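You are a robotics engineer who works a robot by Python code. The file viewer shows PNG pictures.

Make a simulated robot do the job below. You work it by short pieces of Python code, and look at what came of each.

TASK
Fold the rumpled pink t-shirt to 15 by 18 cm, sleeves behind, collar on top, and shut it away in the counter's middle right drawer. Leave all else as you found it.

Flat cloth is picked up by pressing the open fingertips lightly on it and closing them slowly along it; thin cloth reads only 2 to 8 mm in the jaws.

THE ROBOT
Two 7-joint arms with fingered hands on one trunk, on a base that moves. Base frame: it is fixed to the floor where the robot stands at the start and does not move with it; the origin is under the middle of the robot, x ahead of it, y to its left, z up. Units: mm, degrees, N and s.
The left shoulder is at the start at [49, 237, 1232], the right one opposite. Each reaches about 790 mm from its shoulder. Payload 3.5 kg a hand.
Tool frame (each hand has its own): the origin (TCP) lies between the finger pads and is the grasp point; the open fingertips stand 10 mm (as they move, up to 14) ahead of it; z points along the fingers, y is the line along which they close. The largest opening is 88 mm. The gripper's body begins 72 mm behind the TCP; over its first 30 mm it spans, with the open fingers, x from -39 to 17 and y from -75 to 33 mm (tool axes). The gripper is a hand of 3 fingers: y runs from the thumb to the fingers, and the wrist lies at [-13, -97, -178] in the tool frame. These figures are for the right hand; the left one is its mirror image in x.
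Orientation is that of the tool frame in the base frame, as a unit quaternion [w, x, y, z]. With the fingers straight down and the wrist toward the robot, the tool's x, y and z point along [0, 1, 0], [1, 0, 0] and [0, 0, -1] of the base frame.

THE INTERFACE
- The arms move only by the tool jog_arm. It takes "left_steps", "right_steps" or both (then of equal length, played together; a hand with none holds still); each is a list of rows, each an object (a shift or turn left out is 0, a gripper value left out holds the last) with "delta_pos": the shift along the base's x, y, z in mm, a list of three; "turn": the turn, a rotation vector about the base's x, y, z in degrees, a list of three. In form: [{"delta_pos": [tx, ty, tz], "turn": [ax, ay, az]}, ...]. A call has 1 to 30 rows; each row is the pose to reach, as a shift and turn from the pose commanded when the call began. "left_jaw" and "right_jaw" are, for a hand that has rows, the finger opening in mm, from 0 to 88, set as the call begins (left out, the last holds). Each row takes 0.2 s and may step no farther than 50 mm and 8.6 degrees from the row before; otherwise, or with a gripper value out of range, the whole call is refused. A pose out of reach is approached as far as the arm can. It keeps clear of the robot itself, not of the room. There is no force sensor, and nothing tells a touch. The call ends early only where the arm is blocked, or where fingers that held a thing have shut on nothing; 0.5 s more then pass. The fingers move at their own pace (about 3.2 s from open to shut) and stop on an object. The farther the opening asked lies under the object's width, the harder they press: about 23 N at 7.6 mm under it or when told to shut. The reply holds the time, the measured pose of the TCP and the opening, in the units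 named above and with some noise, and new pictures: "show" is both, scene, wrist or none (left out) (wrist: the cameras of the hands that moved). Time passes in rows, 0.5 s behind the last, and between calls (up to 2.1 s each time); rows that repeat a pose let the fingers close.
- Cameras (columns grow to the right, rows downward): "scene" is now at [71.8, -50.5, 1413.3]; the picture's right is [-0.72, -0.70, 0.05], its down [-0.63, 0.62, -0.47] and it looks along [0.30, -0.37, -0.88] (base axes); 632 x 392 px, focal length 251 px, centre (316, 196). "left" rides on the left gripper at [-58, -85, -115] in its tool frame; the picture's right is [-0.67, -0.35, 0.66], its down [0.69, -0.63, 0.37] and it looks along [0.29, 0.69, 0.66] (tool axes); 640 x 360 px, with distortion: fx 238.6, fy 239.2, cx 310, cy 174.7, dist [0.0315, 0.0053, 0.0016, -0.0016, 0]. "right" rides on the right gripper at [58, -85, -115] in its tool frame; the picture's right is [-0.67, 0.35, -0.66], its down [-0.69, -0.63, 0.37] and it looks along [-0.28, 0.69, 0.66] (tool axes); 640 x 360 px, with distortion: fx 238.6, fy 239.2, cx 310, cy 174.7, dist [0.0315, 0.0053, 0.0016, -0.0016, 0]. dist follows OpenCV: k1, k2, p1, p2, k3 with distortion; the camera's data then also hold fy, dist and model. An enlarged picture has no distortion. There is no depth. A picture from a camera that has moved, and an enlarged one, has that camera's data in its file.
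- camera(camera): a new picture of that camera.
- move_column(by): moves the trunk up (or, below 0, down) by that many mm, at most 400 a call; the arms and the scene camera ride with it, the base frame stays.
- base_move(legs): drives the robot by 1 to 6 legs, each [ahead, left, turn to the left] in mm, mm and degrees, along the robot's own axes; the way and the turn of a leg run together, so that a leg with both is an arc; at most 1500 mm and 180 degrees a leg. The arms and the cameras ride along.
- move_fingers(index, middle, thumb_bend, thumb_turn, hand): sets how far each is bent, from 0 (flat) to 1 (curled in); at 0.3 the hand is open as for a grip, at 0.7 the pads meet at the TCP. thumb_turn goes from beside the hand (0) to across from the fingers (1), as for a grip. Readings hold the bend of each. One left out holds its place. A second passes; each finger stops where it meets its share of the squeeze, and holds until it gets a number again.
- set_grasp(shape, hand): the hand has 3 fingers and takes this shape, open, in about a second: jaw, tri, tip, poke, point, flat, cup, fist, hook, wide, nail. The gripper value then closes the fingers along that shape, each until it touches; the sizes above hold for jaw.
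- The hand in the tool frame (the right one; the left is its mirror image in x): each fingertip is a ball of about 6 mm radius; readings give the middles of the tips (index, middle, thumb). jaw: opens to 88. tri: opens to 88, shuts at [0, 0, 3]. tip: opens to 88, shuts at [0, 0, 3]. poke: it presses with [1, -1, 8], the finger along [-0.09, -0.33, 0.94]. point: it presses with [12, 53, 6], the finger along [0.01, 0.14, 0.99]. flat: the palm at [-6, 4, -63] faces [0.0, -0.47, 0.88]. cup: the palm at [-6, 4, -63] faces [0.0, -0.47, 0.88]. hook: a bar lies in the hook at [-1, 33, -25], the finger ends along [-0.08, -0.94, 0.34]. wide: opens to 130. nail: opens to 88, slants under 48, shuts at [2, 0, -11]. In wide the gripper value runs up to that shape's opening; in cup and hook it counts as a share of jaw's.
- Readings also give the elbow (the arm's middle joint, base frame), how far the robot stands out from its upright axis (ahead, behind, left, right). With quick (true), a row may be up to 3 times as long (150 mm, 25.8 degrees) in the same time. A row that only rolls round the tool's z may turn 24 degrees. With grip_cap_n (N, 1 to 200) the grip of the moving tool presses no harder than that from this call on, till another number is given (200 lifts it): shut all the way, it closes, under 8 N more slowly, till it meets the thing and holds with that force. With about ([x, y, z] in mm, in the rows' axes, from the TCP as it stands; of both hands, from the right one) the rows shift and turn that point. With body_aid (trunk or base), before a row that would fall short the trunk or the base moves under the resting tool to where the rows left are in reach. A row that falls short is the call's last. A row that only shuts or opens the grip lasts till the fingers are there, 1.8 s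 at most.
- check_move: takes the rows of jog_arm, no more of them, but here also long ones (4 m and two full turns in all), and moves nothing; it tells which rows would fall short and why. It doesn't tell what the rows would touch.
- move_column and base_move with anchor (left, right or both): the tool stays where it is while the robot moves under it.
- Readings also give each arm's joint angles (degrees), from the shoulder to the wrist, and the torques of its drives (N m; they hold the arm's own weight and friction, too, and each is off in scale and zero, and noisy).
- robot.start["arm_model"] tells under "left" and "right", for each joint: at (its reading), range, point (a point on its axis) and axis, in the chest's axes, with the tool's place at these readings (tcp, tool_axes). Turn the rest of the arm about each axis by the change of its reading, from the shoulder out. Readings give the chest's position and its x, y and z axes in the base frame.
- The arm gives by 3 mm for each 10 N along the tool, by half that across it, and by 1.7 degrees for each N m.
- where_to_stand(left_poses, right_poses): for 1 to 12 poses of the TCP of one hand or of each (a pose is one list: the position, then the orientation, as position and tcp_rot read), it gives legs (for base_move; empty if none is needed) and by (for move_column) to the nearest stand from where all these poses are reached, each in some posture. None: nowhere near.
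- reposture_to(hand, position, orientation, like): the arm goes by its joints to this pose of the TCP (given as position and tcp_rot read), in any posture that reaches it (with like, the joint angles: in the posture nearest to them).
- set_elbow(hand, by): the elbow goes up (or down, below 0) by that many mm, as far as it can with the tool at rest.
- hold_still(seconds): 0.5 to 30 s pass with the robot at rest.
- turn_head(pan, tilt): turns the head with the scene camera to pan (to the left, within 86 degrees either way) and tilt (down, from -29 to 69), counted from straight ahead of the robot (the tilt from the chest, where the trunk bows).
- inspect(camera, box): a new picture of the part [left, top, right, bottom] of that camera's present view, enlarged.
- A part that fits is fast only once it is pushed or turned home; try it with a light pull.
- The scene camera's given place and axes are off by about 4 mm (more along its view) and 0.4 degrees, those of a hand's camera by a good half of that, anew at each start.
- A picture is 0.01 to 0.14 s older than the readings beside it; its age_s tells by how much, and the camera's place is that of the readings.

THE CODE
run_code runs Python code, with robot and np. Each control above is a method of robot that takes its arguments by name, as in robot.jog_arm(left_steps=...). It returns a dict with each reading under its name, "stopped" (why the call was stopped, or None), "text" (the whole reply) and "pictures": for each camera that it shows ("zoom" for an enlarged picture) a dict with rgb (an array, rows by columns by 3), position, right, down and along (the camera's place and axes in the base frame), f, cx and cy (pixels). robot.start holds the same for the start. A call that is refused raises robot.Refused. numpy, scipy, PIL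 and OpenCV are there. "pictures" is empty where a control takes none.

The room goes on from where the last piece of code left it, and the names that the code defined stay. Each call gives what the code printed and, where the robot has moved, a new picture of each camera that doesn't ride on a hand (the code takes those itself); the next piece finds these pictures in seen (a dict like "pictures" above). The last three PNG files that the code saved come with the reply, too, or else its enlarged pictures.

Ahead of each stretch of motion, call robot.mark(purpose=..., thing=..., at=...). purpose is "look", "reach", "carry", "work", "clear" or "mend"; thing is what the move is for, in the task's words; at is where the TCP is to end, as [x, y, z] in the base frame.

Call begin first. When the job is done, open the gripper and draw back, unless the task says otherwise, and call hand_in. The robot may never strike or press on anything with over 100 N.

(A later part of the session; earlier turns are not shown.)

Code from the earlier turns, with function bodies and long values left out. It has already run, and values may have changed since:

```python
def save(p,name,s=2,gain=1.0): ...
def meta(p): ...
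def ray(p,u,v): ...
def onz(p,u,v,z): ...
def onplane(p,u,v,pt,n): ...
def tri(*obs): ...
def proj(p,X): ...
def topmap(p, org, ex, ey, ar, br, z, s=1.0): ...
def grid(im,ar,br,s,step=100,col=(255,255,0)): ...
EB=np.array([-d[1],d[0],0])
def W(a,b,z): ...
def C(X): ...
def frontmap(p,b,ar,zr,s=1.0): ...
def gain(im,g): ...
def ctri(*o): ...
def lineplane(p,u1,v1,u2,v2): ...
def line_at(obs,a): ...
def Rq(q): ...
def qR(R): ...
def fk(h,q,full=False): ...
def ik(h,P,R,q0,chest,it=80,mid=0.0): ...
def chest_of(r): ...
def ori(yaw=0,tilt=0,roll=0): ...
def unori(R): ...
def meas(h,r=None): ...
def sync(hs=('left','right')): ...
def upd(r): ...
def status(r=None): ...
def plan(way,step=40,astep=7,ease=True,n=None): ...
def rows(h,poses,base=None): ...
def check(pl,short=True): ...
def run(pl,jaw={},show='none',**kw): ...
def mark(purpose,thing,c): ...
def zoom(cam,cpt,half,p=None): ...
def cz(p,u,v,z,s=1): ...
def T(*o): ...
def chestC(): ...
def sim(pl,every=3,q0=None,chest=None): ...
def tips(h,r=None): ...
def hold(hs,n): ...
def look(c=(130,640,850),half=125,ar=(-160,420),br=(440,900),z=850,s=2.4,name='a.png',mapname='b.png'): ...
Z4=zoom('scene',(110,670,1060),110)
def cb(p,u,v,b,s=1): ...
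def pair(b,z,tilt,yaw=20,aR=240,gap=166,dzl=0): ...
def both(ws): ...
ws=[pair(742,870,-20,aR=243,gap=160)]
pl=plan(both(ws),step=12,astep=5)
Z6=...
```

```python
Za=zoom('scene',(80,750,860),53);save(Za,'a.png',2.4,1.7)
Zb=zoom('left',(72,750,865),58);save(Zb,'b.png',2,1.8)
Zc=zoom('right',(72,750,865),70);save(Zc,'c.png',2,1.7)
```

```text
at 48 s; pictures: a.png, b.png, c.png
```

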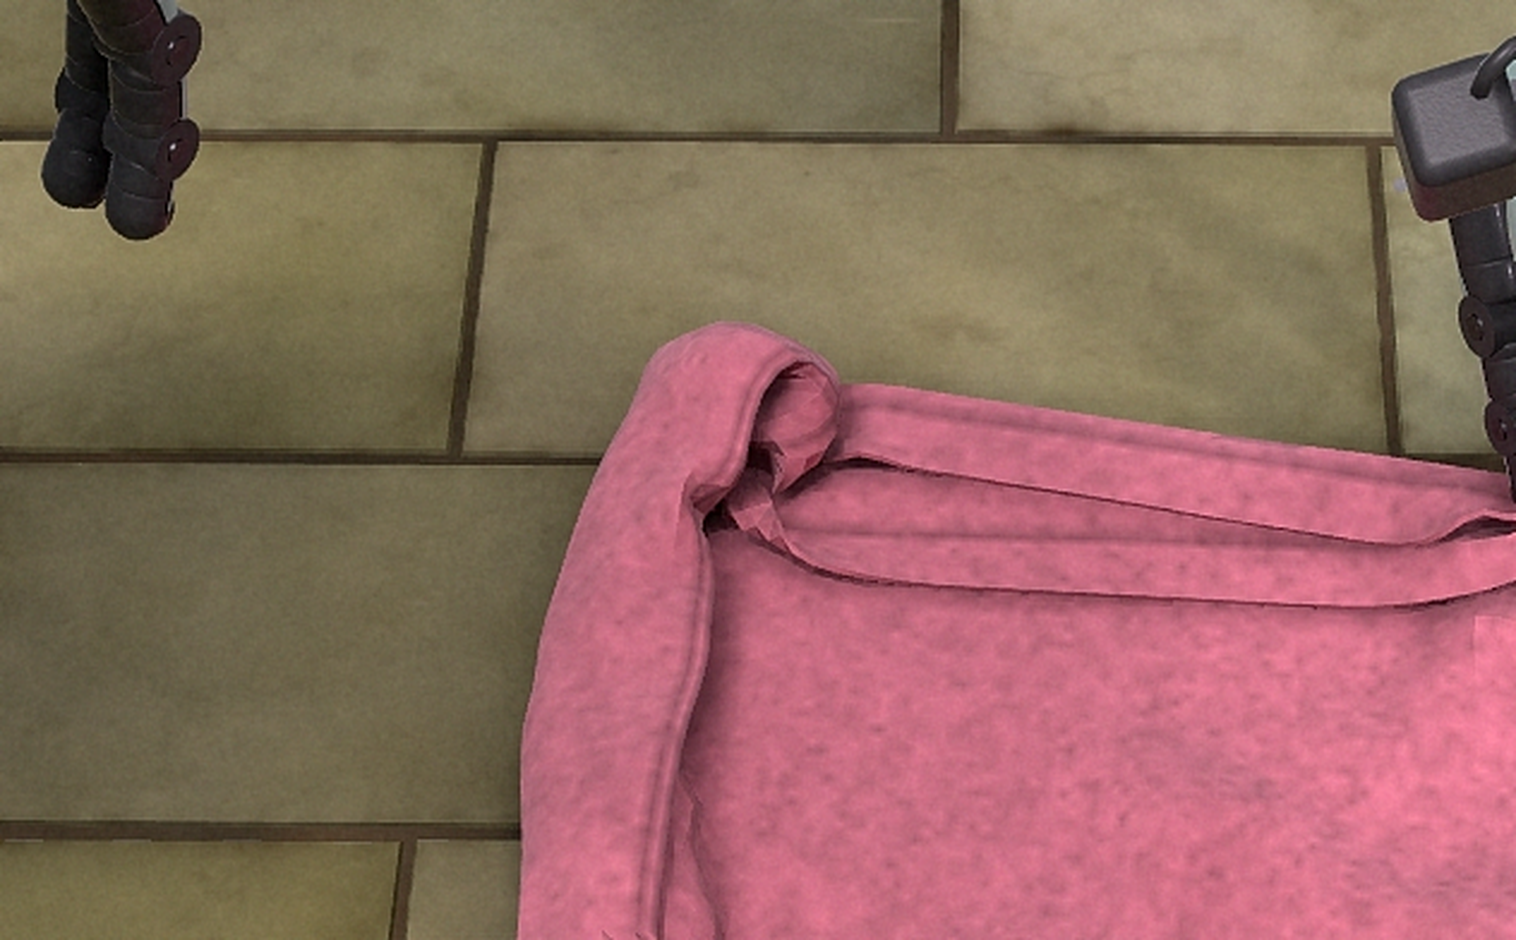

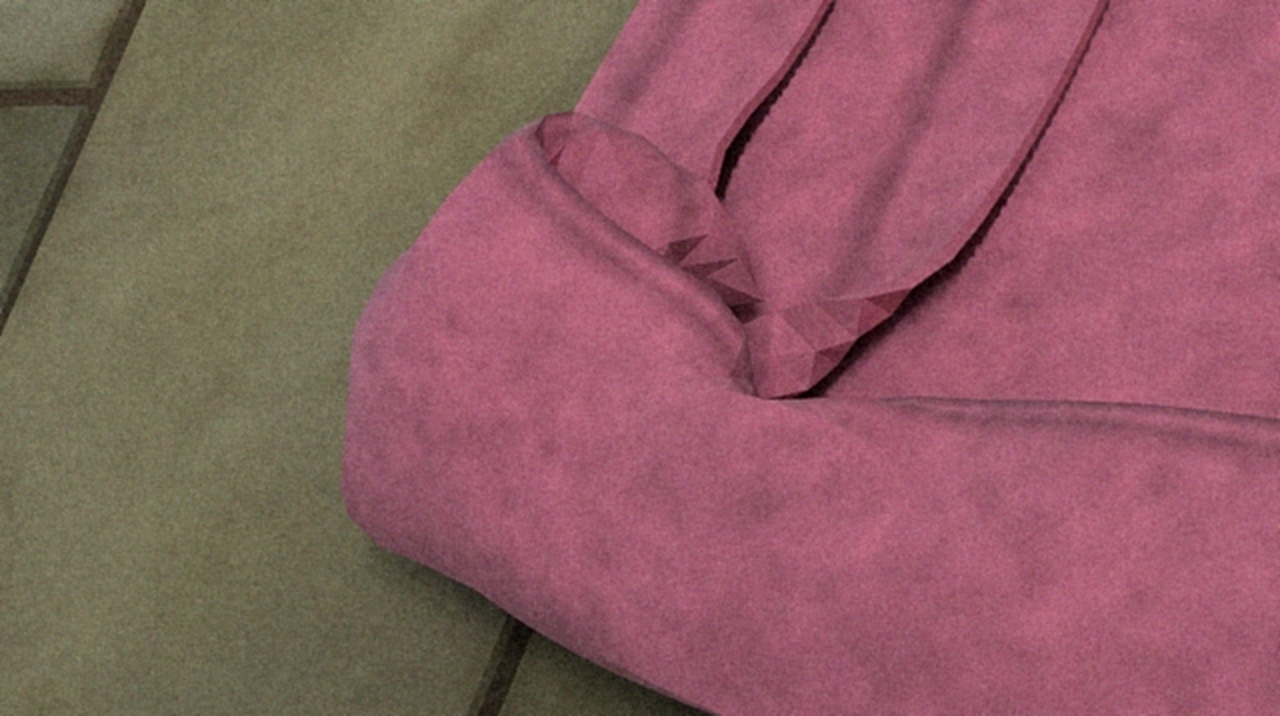

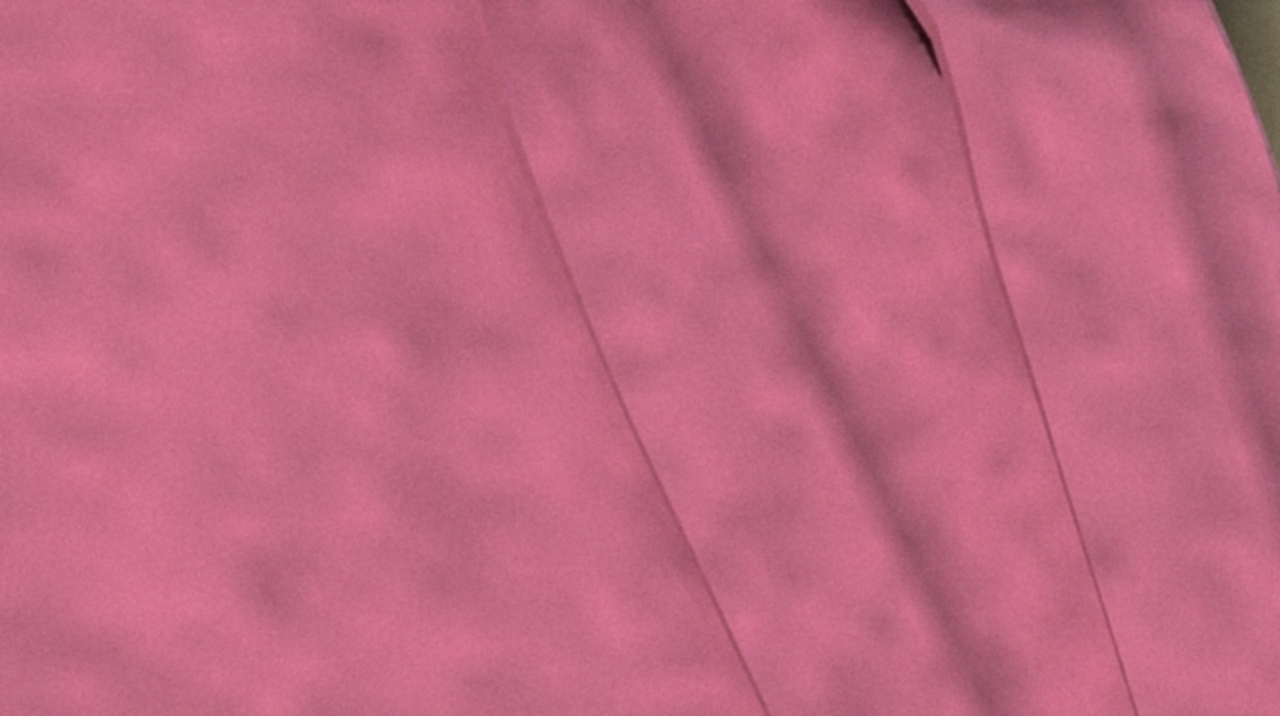

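```python
pl=plan({'left':[((30,620,945),ori(-62)),((92,572,895),ori(-85))]},step=30)
if check(pl):
    mark('reach','pink t-shirt sleeve',[92,572,864])
    r=run(pl,{'left':40},show='wrist');status(r);print(tips('left'))
    L7=r['pictures']['left'];save(L7,'a.png',2,1.4)
    Zb=zoom('left',(92,572,858),100);save(Zb,'b.png',2,1.7)
    Za=zoom('scene',(80,572,860),53);save(Za,'c.png',2,1.7)
```

```text
9 rows: every row is in reach
left [ 91.3 571.8 894.9] [-85.2   0.1  -0.3] err [-0.7 -0.2 -0.1] grip 38.8 q [45, 35, -47, 100, 94, -79, -7] elbow [-235.  402. 1046.]
right [242.4 742.1 870.6] [ 20.2 -20.1  -0. ] err [-0.6  0.1  0.6] grip 0.0 q [56, 15, -27, 56, 62, -96, 37] elbow [ 386.  455. 1064.]
t 50.8 base [131. 154.] 0.4 chest [ 130.  147. 1223.] travel [-298.0, 156.0]
[[117.8 569.2 890.3]
 [116.4 582.3 892.1]
 [ 65.6 569.6 892.6]]
at 51 s; pictures: scene, a.png, b.png, c.png
```

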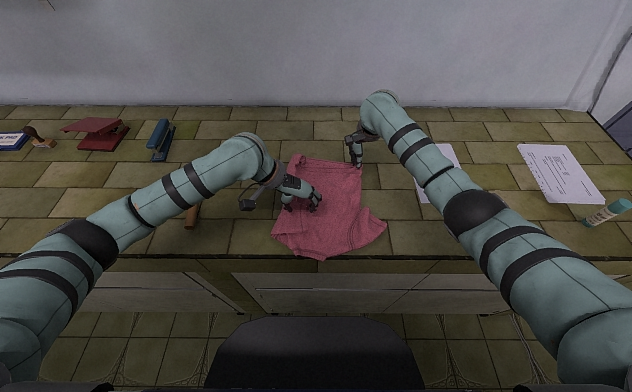

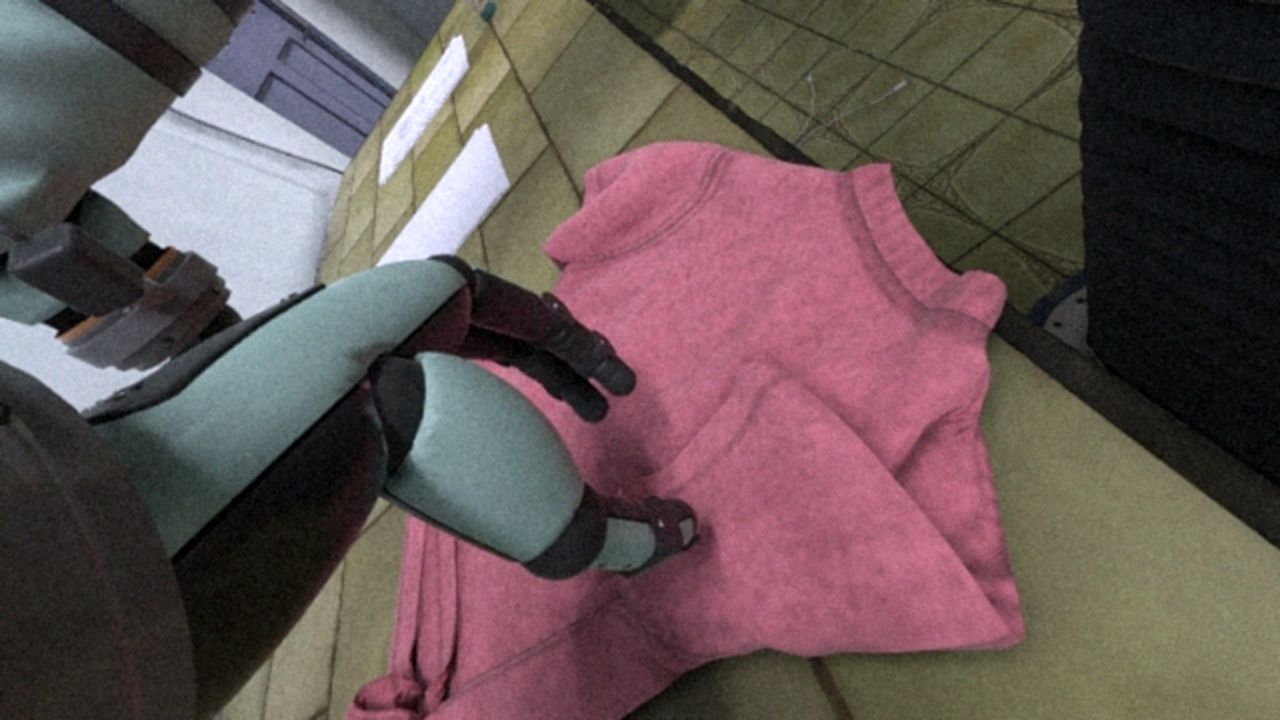

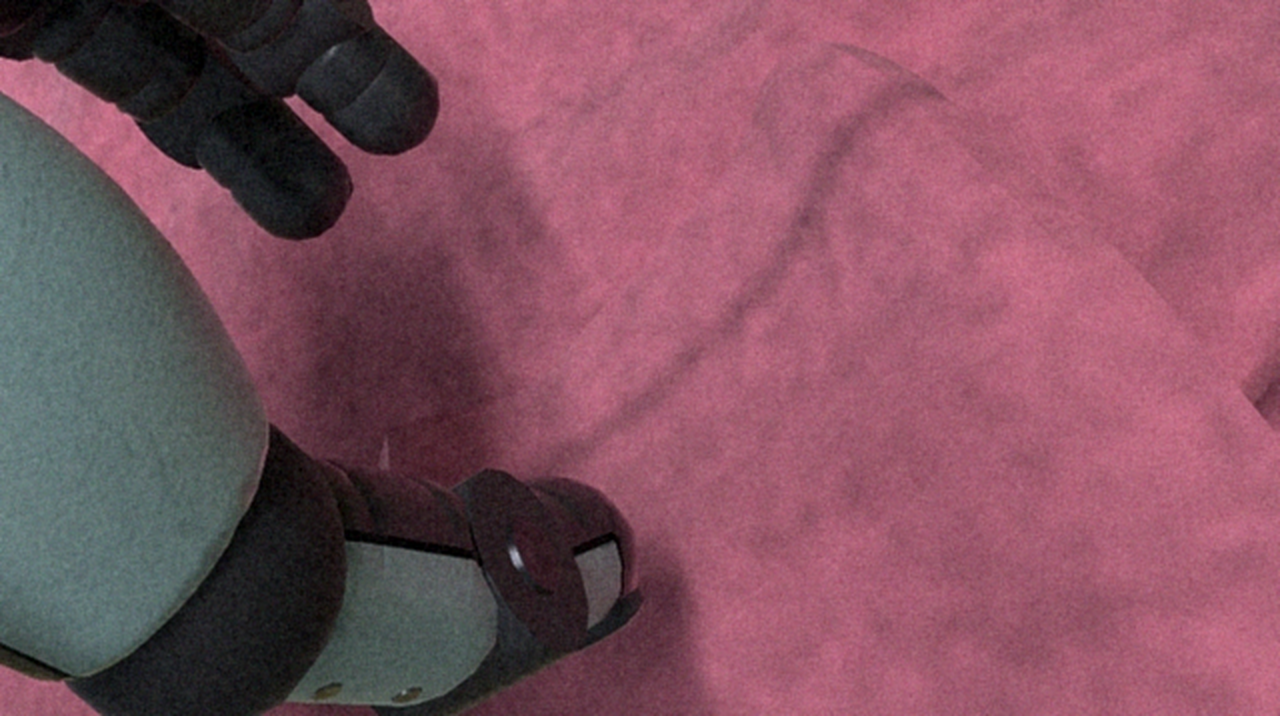

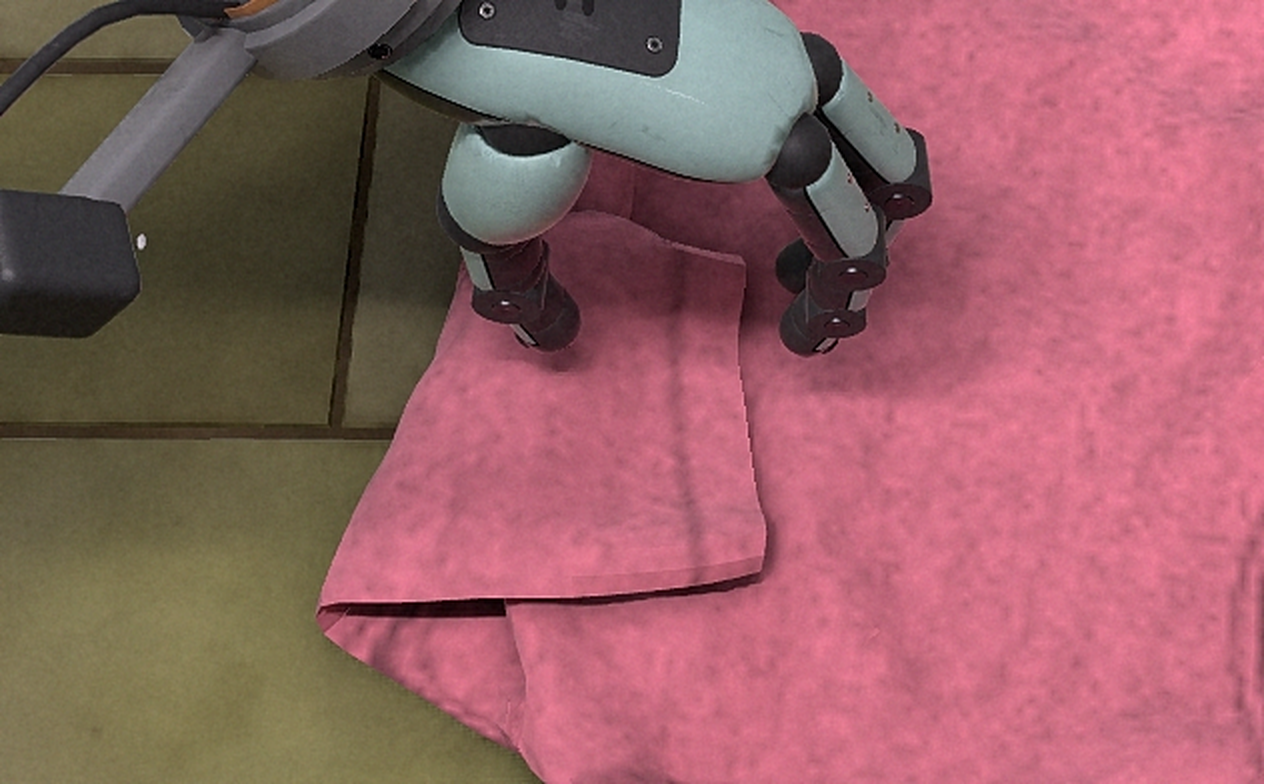

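```python
print('cuff top corner',T((Za,765,535,2),(Zb,825,46,2)))
print('cuff stitch',T((Za,695,560,2),(Zb,905,90,2)))
print('cuff under',T((Za,744,264,2),(Zb,385,440,2)))
print('fold tip',T((Za,318,615,2),(L7,1022,635,2)))
print('collar R',T((Z6,668,729,2),(L7,889,164,2)),T((Z6,690,706,2),(L7,842,173,2)))
print('collar L',T((Z6,510,697,2),(L7,1003,290,2)))
print('shoulder R',T((Z6,836,662,2),(L7,722,147,2)))
print('pit R',T((Z6,885,440,2),(L7,562,268,2)))
Rr=robot.camera(camera='right')['pictures']['right'];save(Rr,'a.png',2,1.3)
```

```text
cuff top corner (array([106.9, 534.4, 865.1]), [1.3, 1.3])
cuff stitch (array([ 93.6, 528.3, 868.8]), [0.2, 0.2])
cuff under (array([100.9, 604.4, 863.1]), [1.6, 1.6])
fold tip (array([ 15.1, 521.4, 855.3]), [0.5, 0.5])
collar R (array([144. , 456. , 857.1]), [0.3, 0.3]) (array([153.6, 466.4, 858.3]), [1.7, 1.7])
collar L (array([ 80.3, 467.9, 859.3]), [0.3, 0.3])
shoulder R (array([214. , 486.7, 861.7]), [3.9, 3.9])
pit R (array([242.3, 593. , 861.8]), [4.4, 4.4])
at 51 s; pictures: a.png
```

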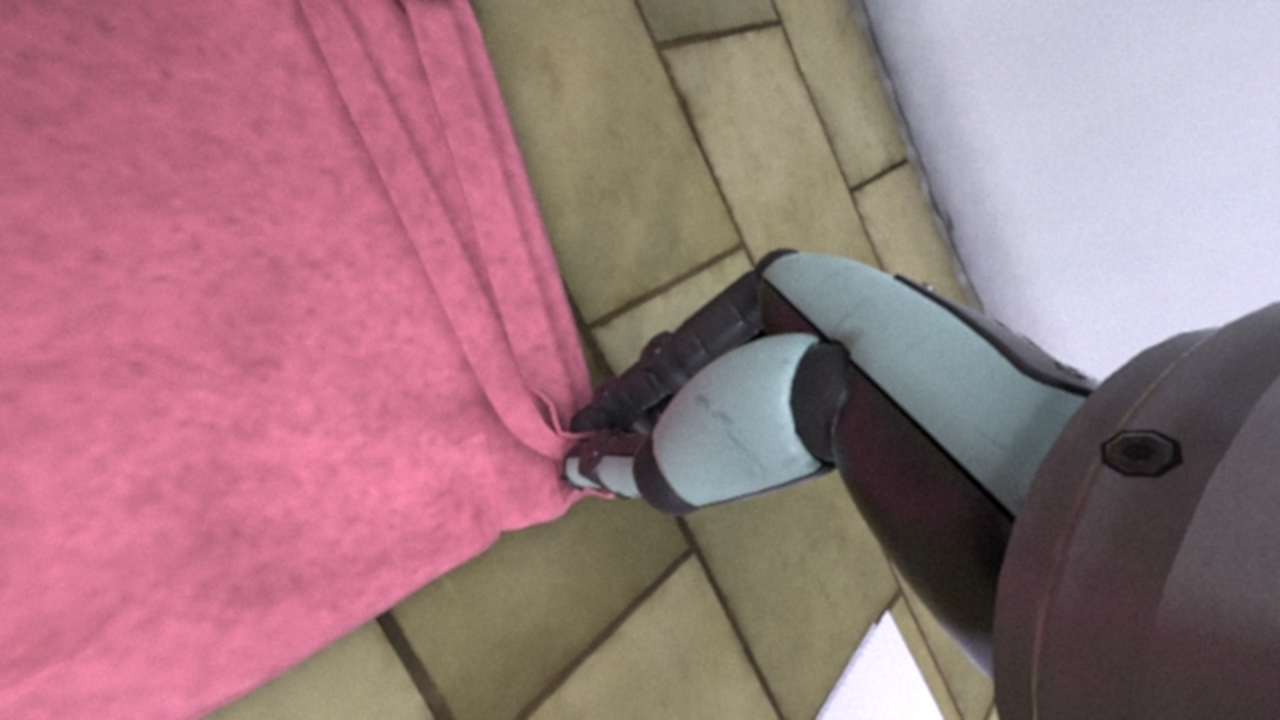

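```python
r=run(plan({'left':[((88,570,862.5),ori(-85,1))]},step=14));print(tips('left'),r['left_joint torques'])
r=run(hold(['left'],1),{'left':0});print(r['left_grip_width'],tips('left'),r['left_fingertips'])
mark('work','pink t-shirt sleeve',[-52,615,868])
r=run(plan({'left':[((72,572,900),ori(-87,4))]},step=18),show='wrist');status(r)
Za=zoom('scene',(70,572,870),60);save(Za,'a.png',2,1.7)
save(r['pictures']['left'],'b.png',2,1.4)
```

```text
[[113.9 567.2 858.8]
 [112.5 580.3 860.7]
 [ 61.7 567.6 860.4]] [10.64, 3.15, 3.52, 3.49, 0.12, 0.32, 0.18]
0.0 [[ 89.3 565.  860.3]
 [ 88.3 578.1 859.6]
 [ 78.4 570.4 859.4]] [[-5.0, 1.6, 3.0], [8.2, 1.7, 3.7], [1.3, -8.8, 3.8]]
left [ 71.6 572.7 900.7] [-86.9   3.8   0. ] err [-0.4  0.7  0.7] grip 0.0 q [41, 38, -44, 101, 98, -78, -14] elbow [-253.  389. 1043.]
right [242.3 742.2 870.5] [ 20.2 -20.1  -0. ] err [-0.7  0.2  0.5] grip 0.0 q [56, 15, -27, 56, 62, -96, 37] elbow [ 386.  455. 1063.]
t 55.6 base [131. 154.] 0.4 chest [ 130.  147. 1223.] travel [-298.0, 156.0]
at 56 s; pictures: scene, a.png, b.png
```

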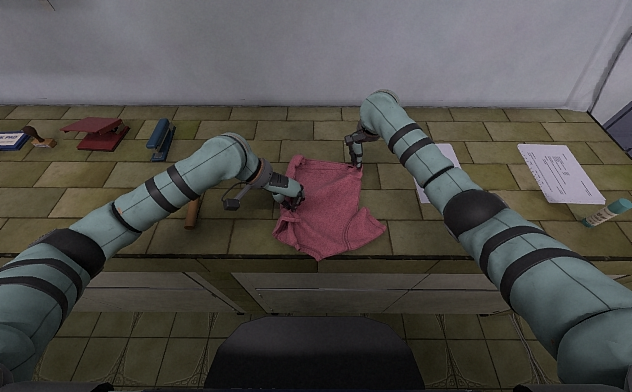

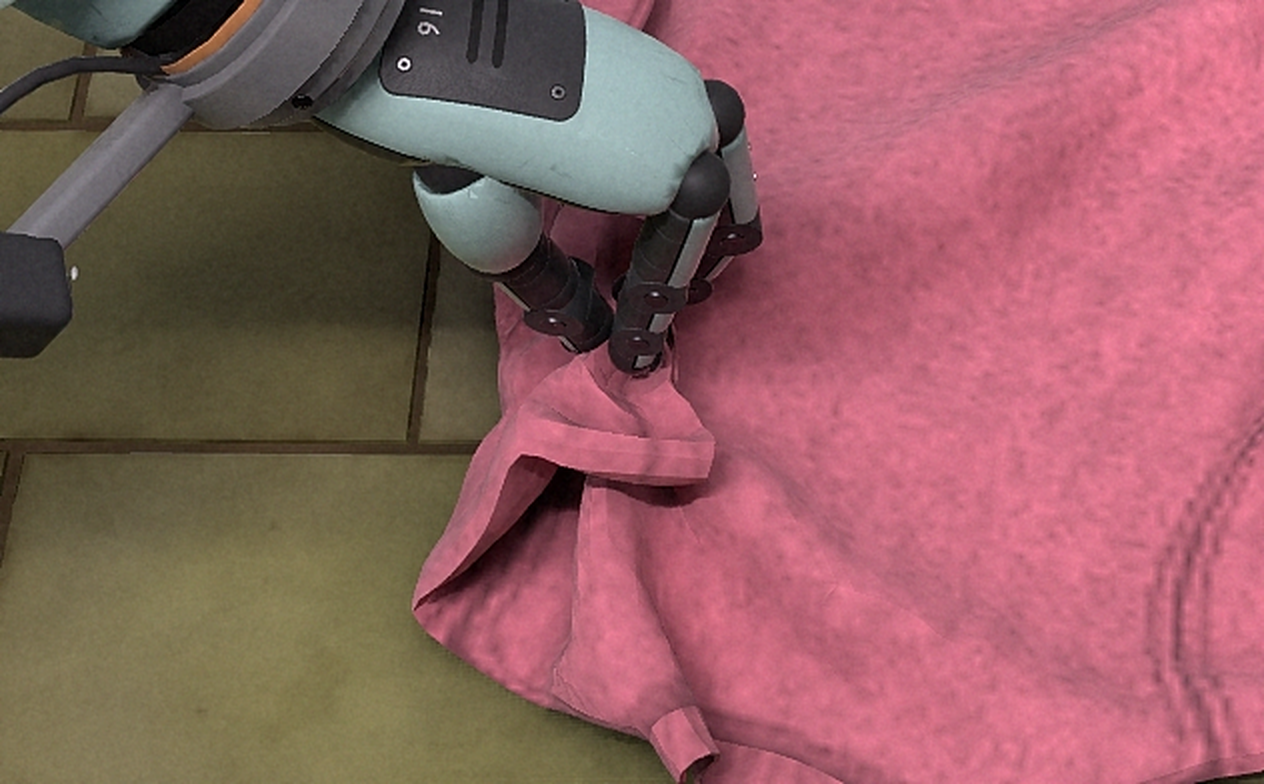

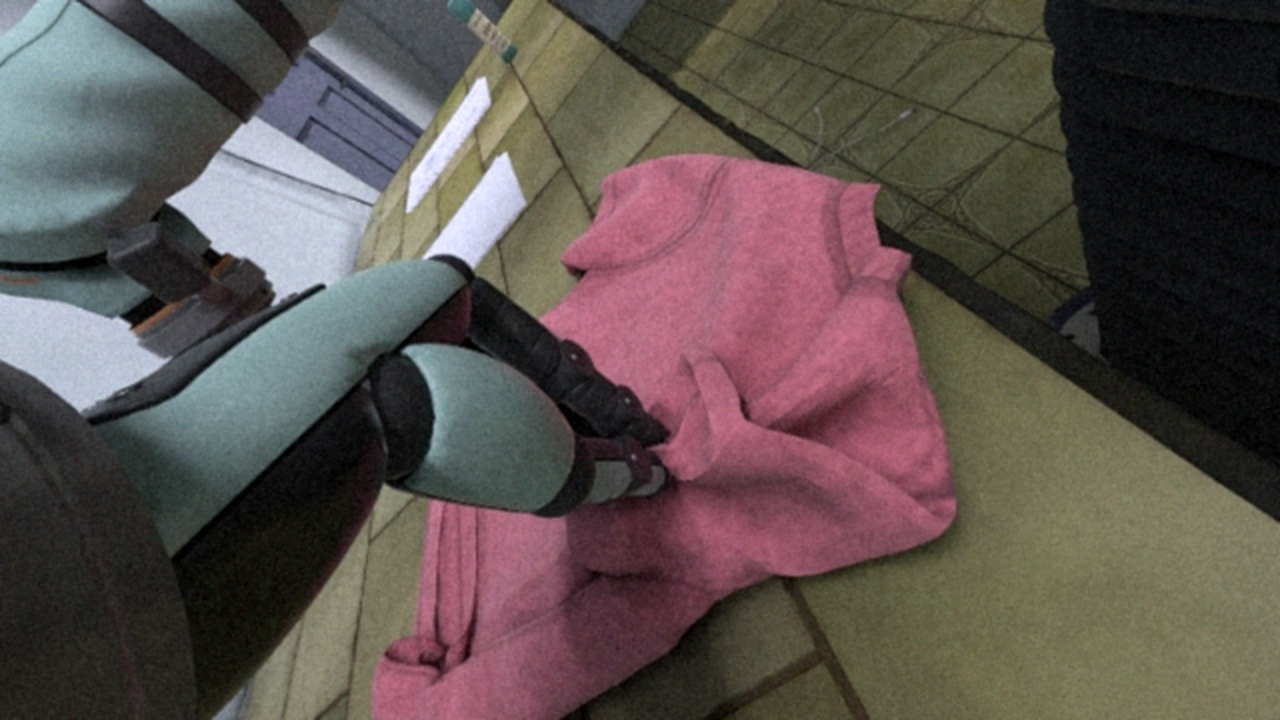

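```python
Za=zoom('scene',(100,590,870),85);save(Za,'a.png',2.2,1.7)
Zb=zoom('left',(75,570,890),75);save(Zb,'b.png',2,1.9)
Rr=robot.camera(camera='right')['pictures']['right'];save(Rr,'c.png',2,1.3)
```

```text
at 56 s; pictures: a.png, b.png, c.png
```

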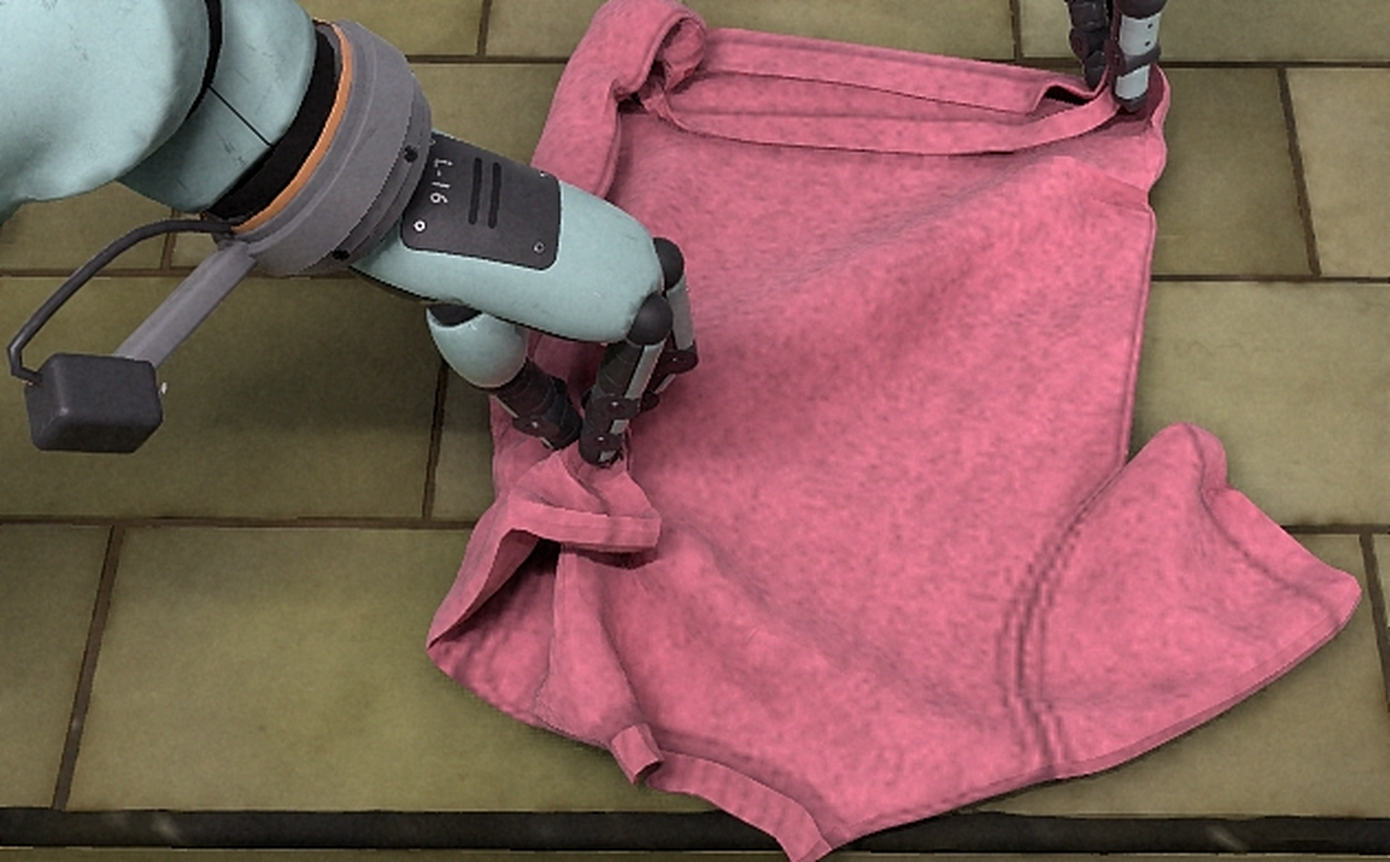

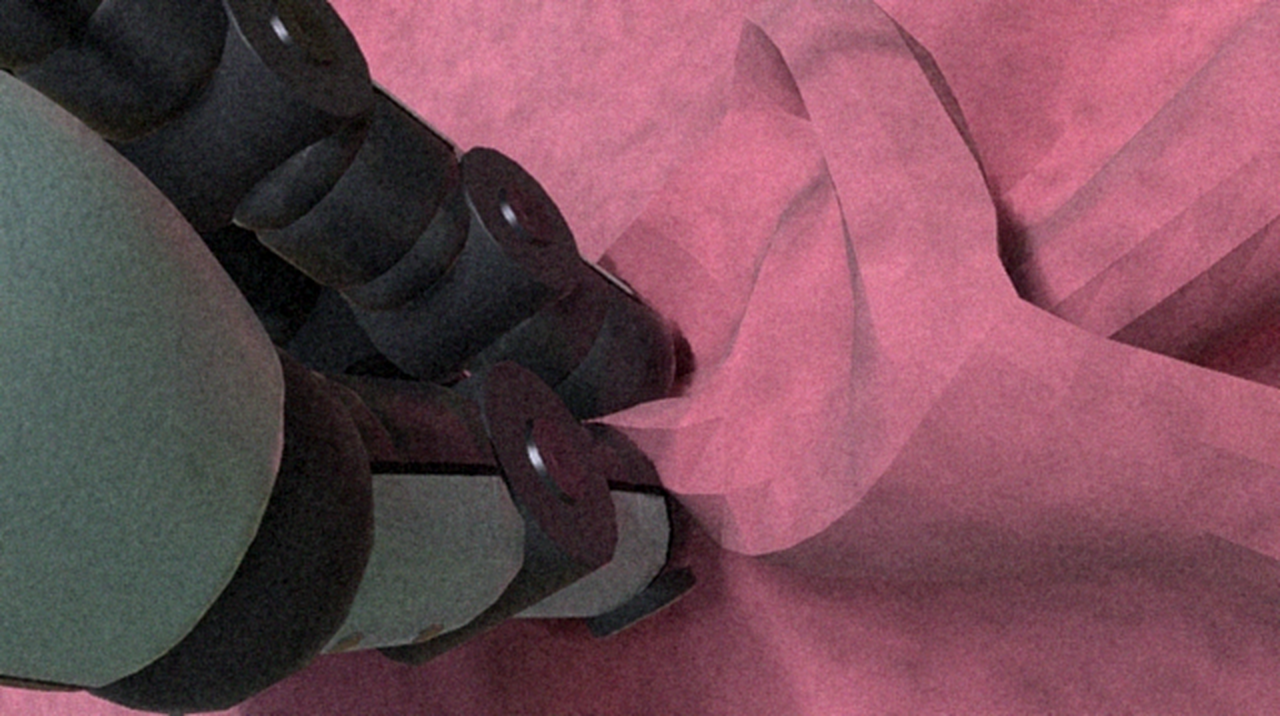

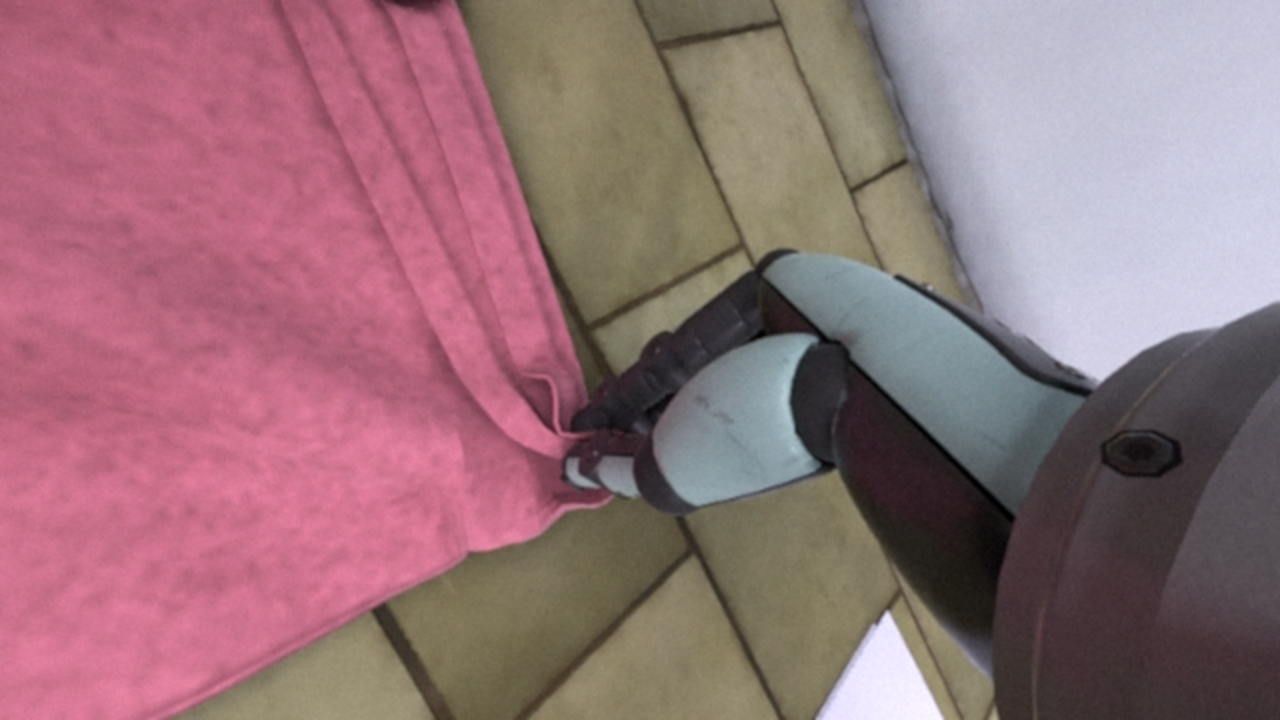

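```python
mark('mend','pink t-shirt sleeve',[45,560,925])
run(hold(['left'],1),{'left':30})
r=run(plan({'left':[((45,562,925),ori(-80,4))]},step=20),show='wrist');status(r)
Za=zoom('scene',(70,560,870),70);save(Za,'a.png',2.2,1.7)
L8=r['pictures']['left'];save(L8,'b.png',2,1.4)
```

```text
left [ 44.3 561.8 925.3] [-80.2   4.1   0.1] err [-0.7 -0.2  0.3] grip 29.3 q [39, 44, -41, 110, 96, -76, -6] elbow [-285.  372. 1055.]
right [242.2 742.  870.7] [ 20.1 -20.    0.1] err [-0.8 -0.   0.7] grip 0.0 q [56, 15, -27, 56, 62, -96, 37] elbow [ 386.  455. 1064.]
t 58.1 base [131. 154.] 0.4 chest [ 129.  146. 1223.] travel [-298.0, 156.0]
at 59 s; pictures: scene, a.png, b.png
```

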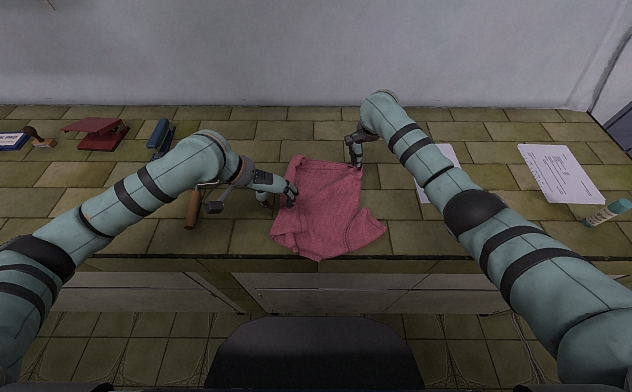

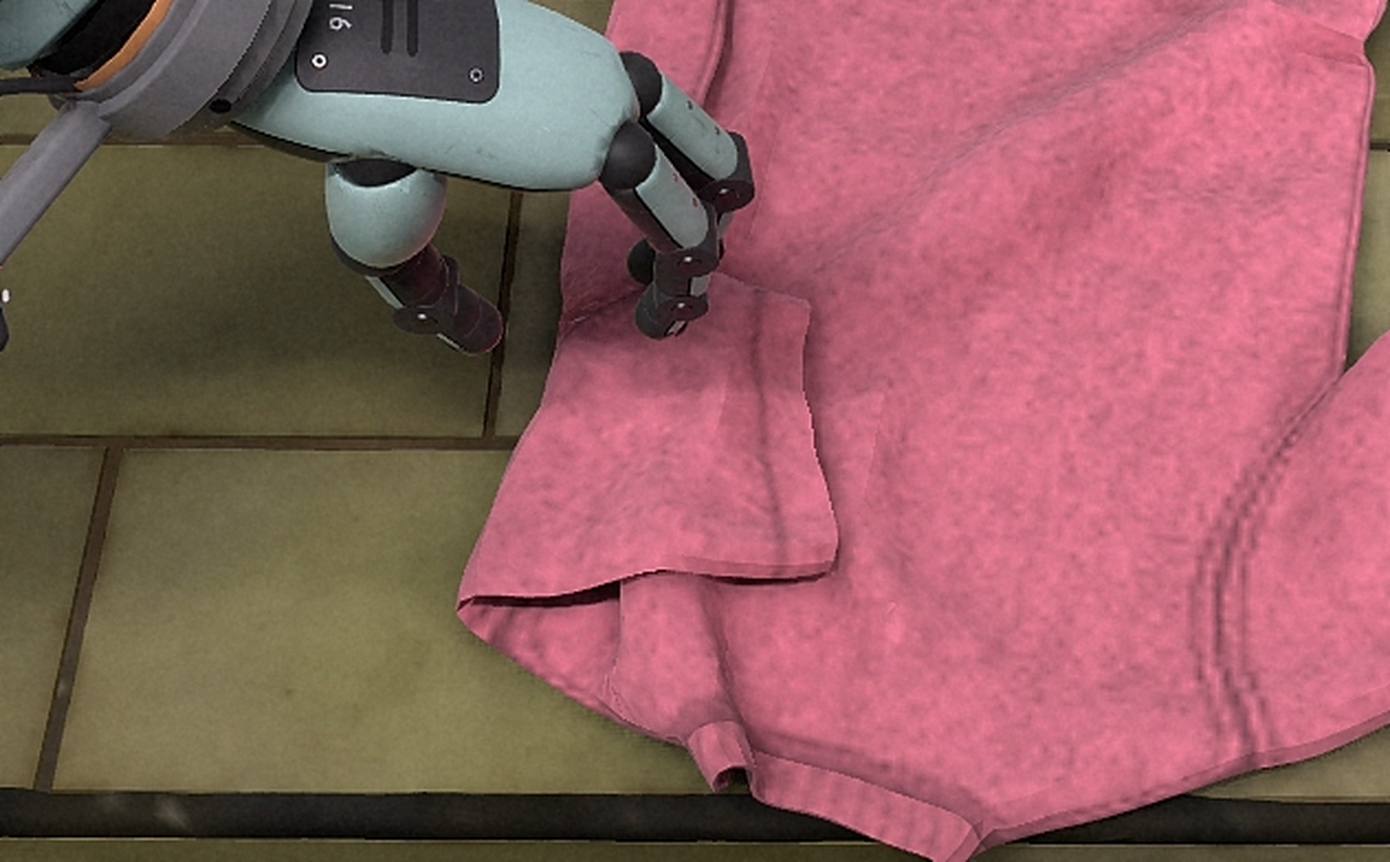

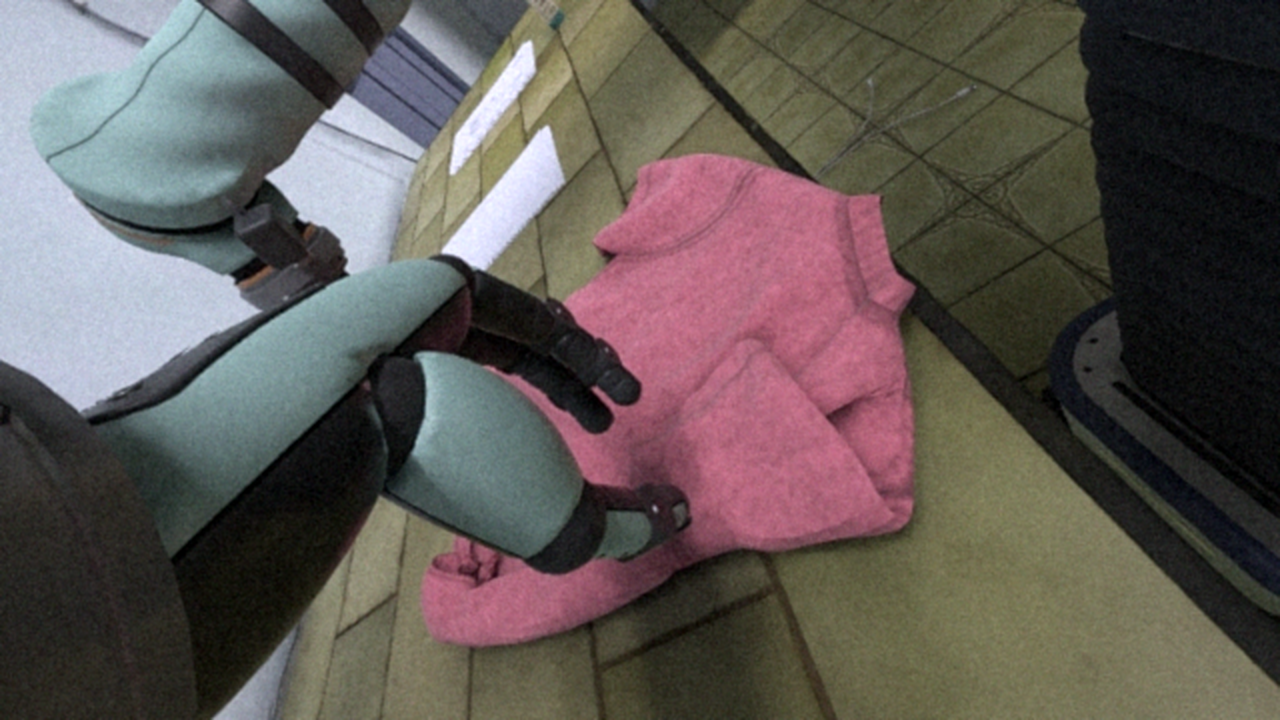

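```python
print('cuff corner',T((Za,836,548,2.2),(L8,752,339,2)),'map',cz(Za,808,303,864,2.2),cz(Za,836,560,864,2.2))
pl=plan({'left':[((88,568,895),ori(-18,0)),((92,568,868.5),ori(0,0))]},step=[25,12],astep=8)
if check(pl):
    mark('reach','pink t-shirt sleeve',[92,568,868.5])
    r=run(pl,{'left':36},show='wrist');status(r);print(tips('left'))
    Zb=zoom('left',(92,568,862),90);save(Zb,'b.png',2,1.8)
```

```text
cuff corner (array([104.6, 532.6, 860.6]), [0.5, 0.5]) map [ 95.5 602.4 864. ] [104.9 528.2 864. ]
12 rows: every row is in reach
left [ 91.7 568.  869. ] [-0.  -0.  -0.3] err [-0.3  0.   0.5] grip 35.0 q [28, 16, -46, 112, 36, -114, 93] elbow [-158.  332.  960.]
right [242.7 742.  870.6] [ 20.2 -20.1  -0. ] err [-0.3  0.   0.6] grip 0.0 q [56, 15, -27, 56, 62, -96, 37] elbow [ 386.  455. 1063.]
t 61.3 base [131. 154.] 0.4 chest [ 130.  146. 1222.] travel [-298.0, 156.0]
[[ 97.3 592.2 866.2]
 [ 82.8 591.9 865.9]
 [ 91.8 543.1 866.9]]
at 61 s; pictures: scene, b.png
```

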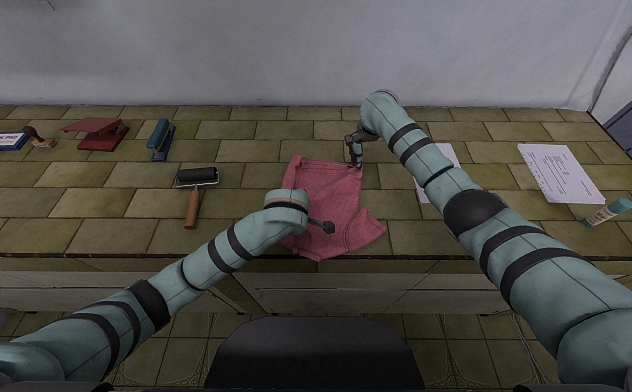

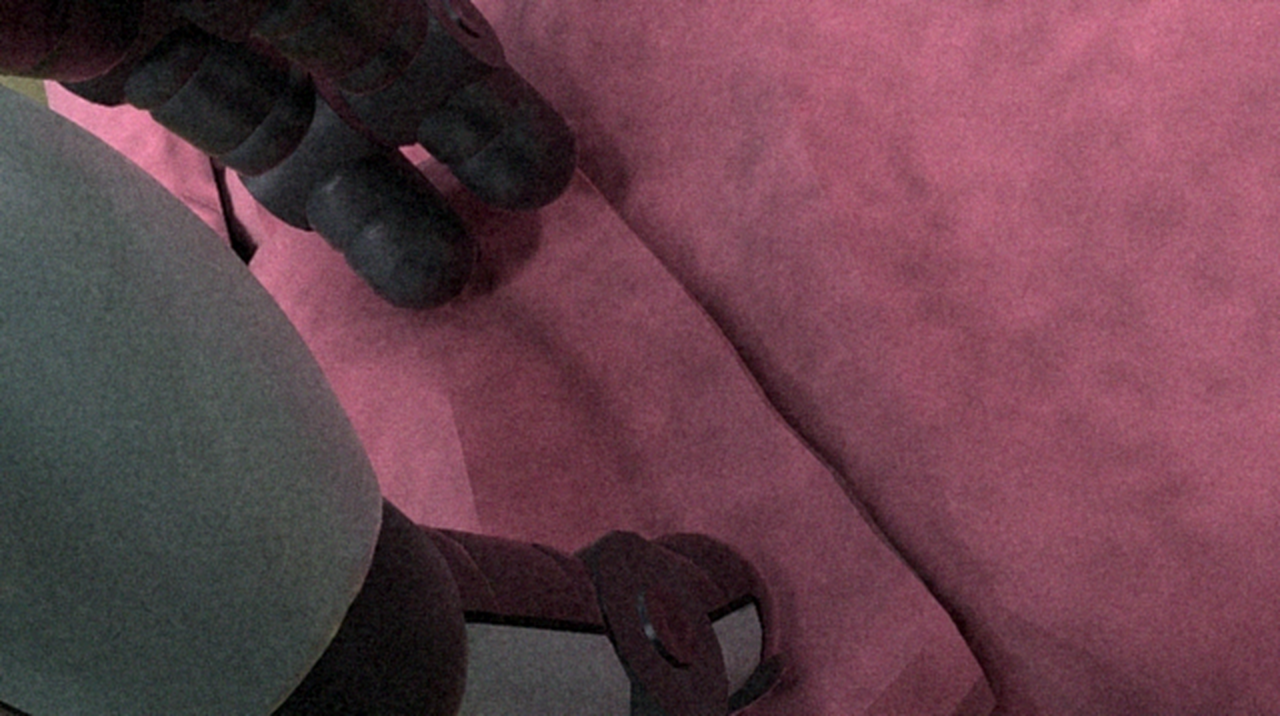

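```python
r=run(plan({'left':[((91,568,865.3),ori(0,0))]},step=10,ease=False))
r=run(hold(['left'],1),{'left':0});print(r['left_grip_width'],r['left_fingertips'])
mark('work','pink t-shirt sleeve',[-52,612,870])
r=run(plan({'left':[((72,568,900),ori(-8,0,-8))]},step=18),show='wrist');status(r)
Za=zoom('scene',(90,572,870),80);save(Za,'a.png',2,1.7)
save(r['pictures']['left'],'b.png',2,1.4)
```

```text
0.0 [[-5.7, 2.8, 2.7], [9.4, 0.2, 3.9], [-0.2, -5.6, 4.7]]
left [ 72.  568.5 900.4] [-8.   0.1 -7.9] err [-0.   0.5  0.4] grip 0.0 q [28, 25, -41, 120, 46, -104, 85] elbow [-208.  334.  976.]
right [242.5 742.  870.5] [ 20.2 -20.1  -0. ] err [-0.5  0.   0.5] grip 0.0 q [56, 15, -27, 56, 62, -95, 37] elbow [ 386.  455. 1064.]
t 65.2 base [131. 154.] 0.4 chest [ 130.  146. 1223.] travel [-298.0, 156.0]
at 66 s; pictures: scene, a.png, b.png
```

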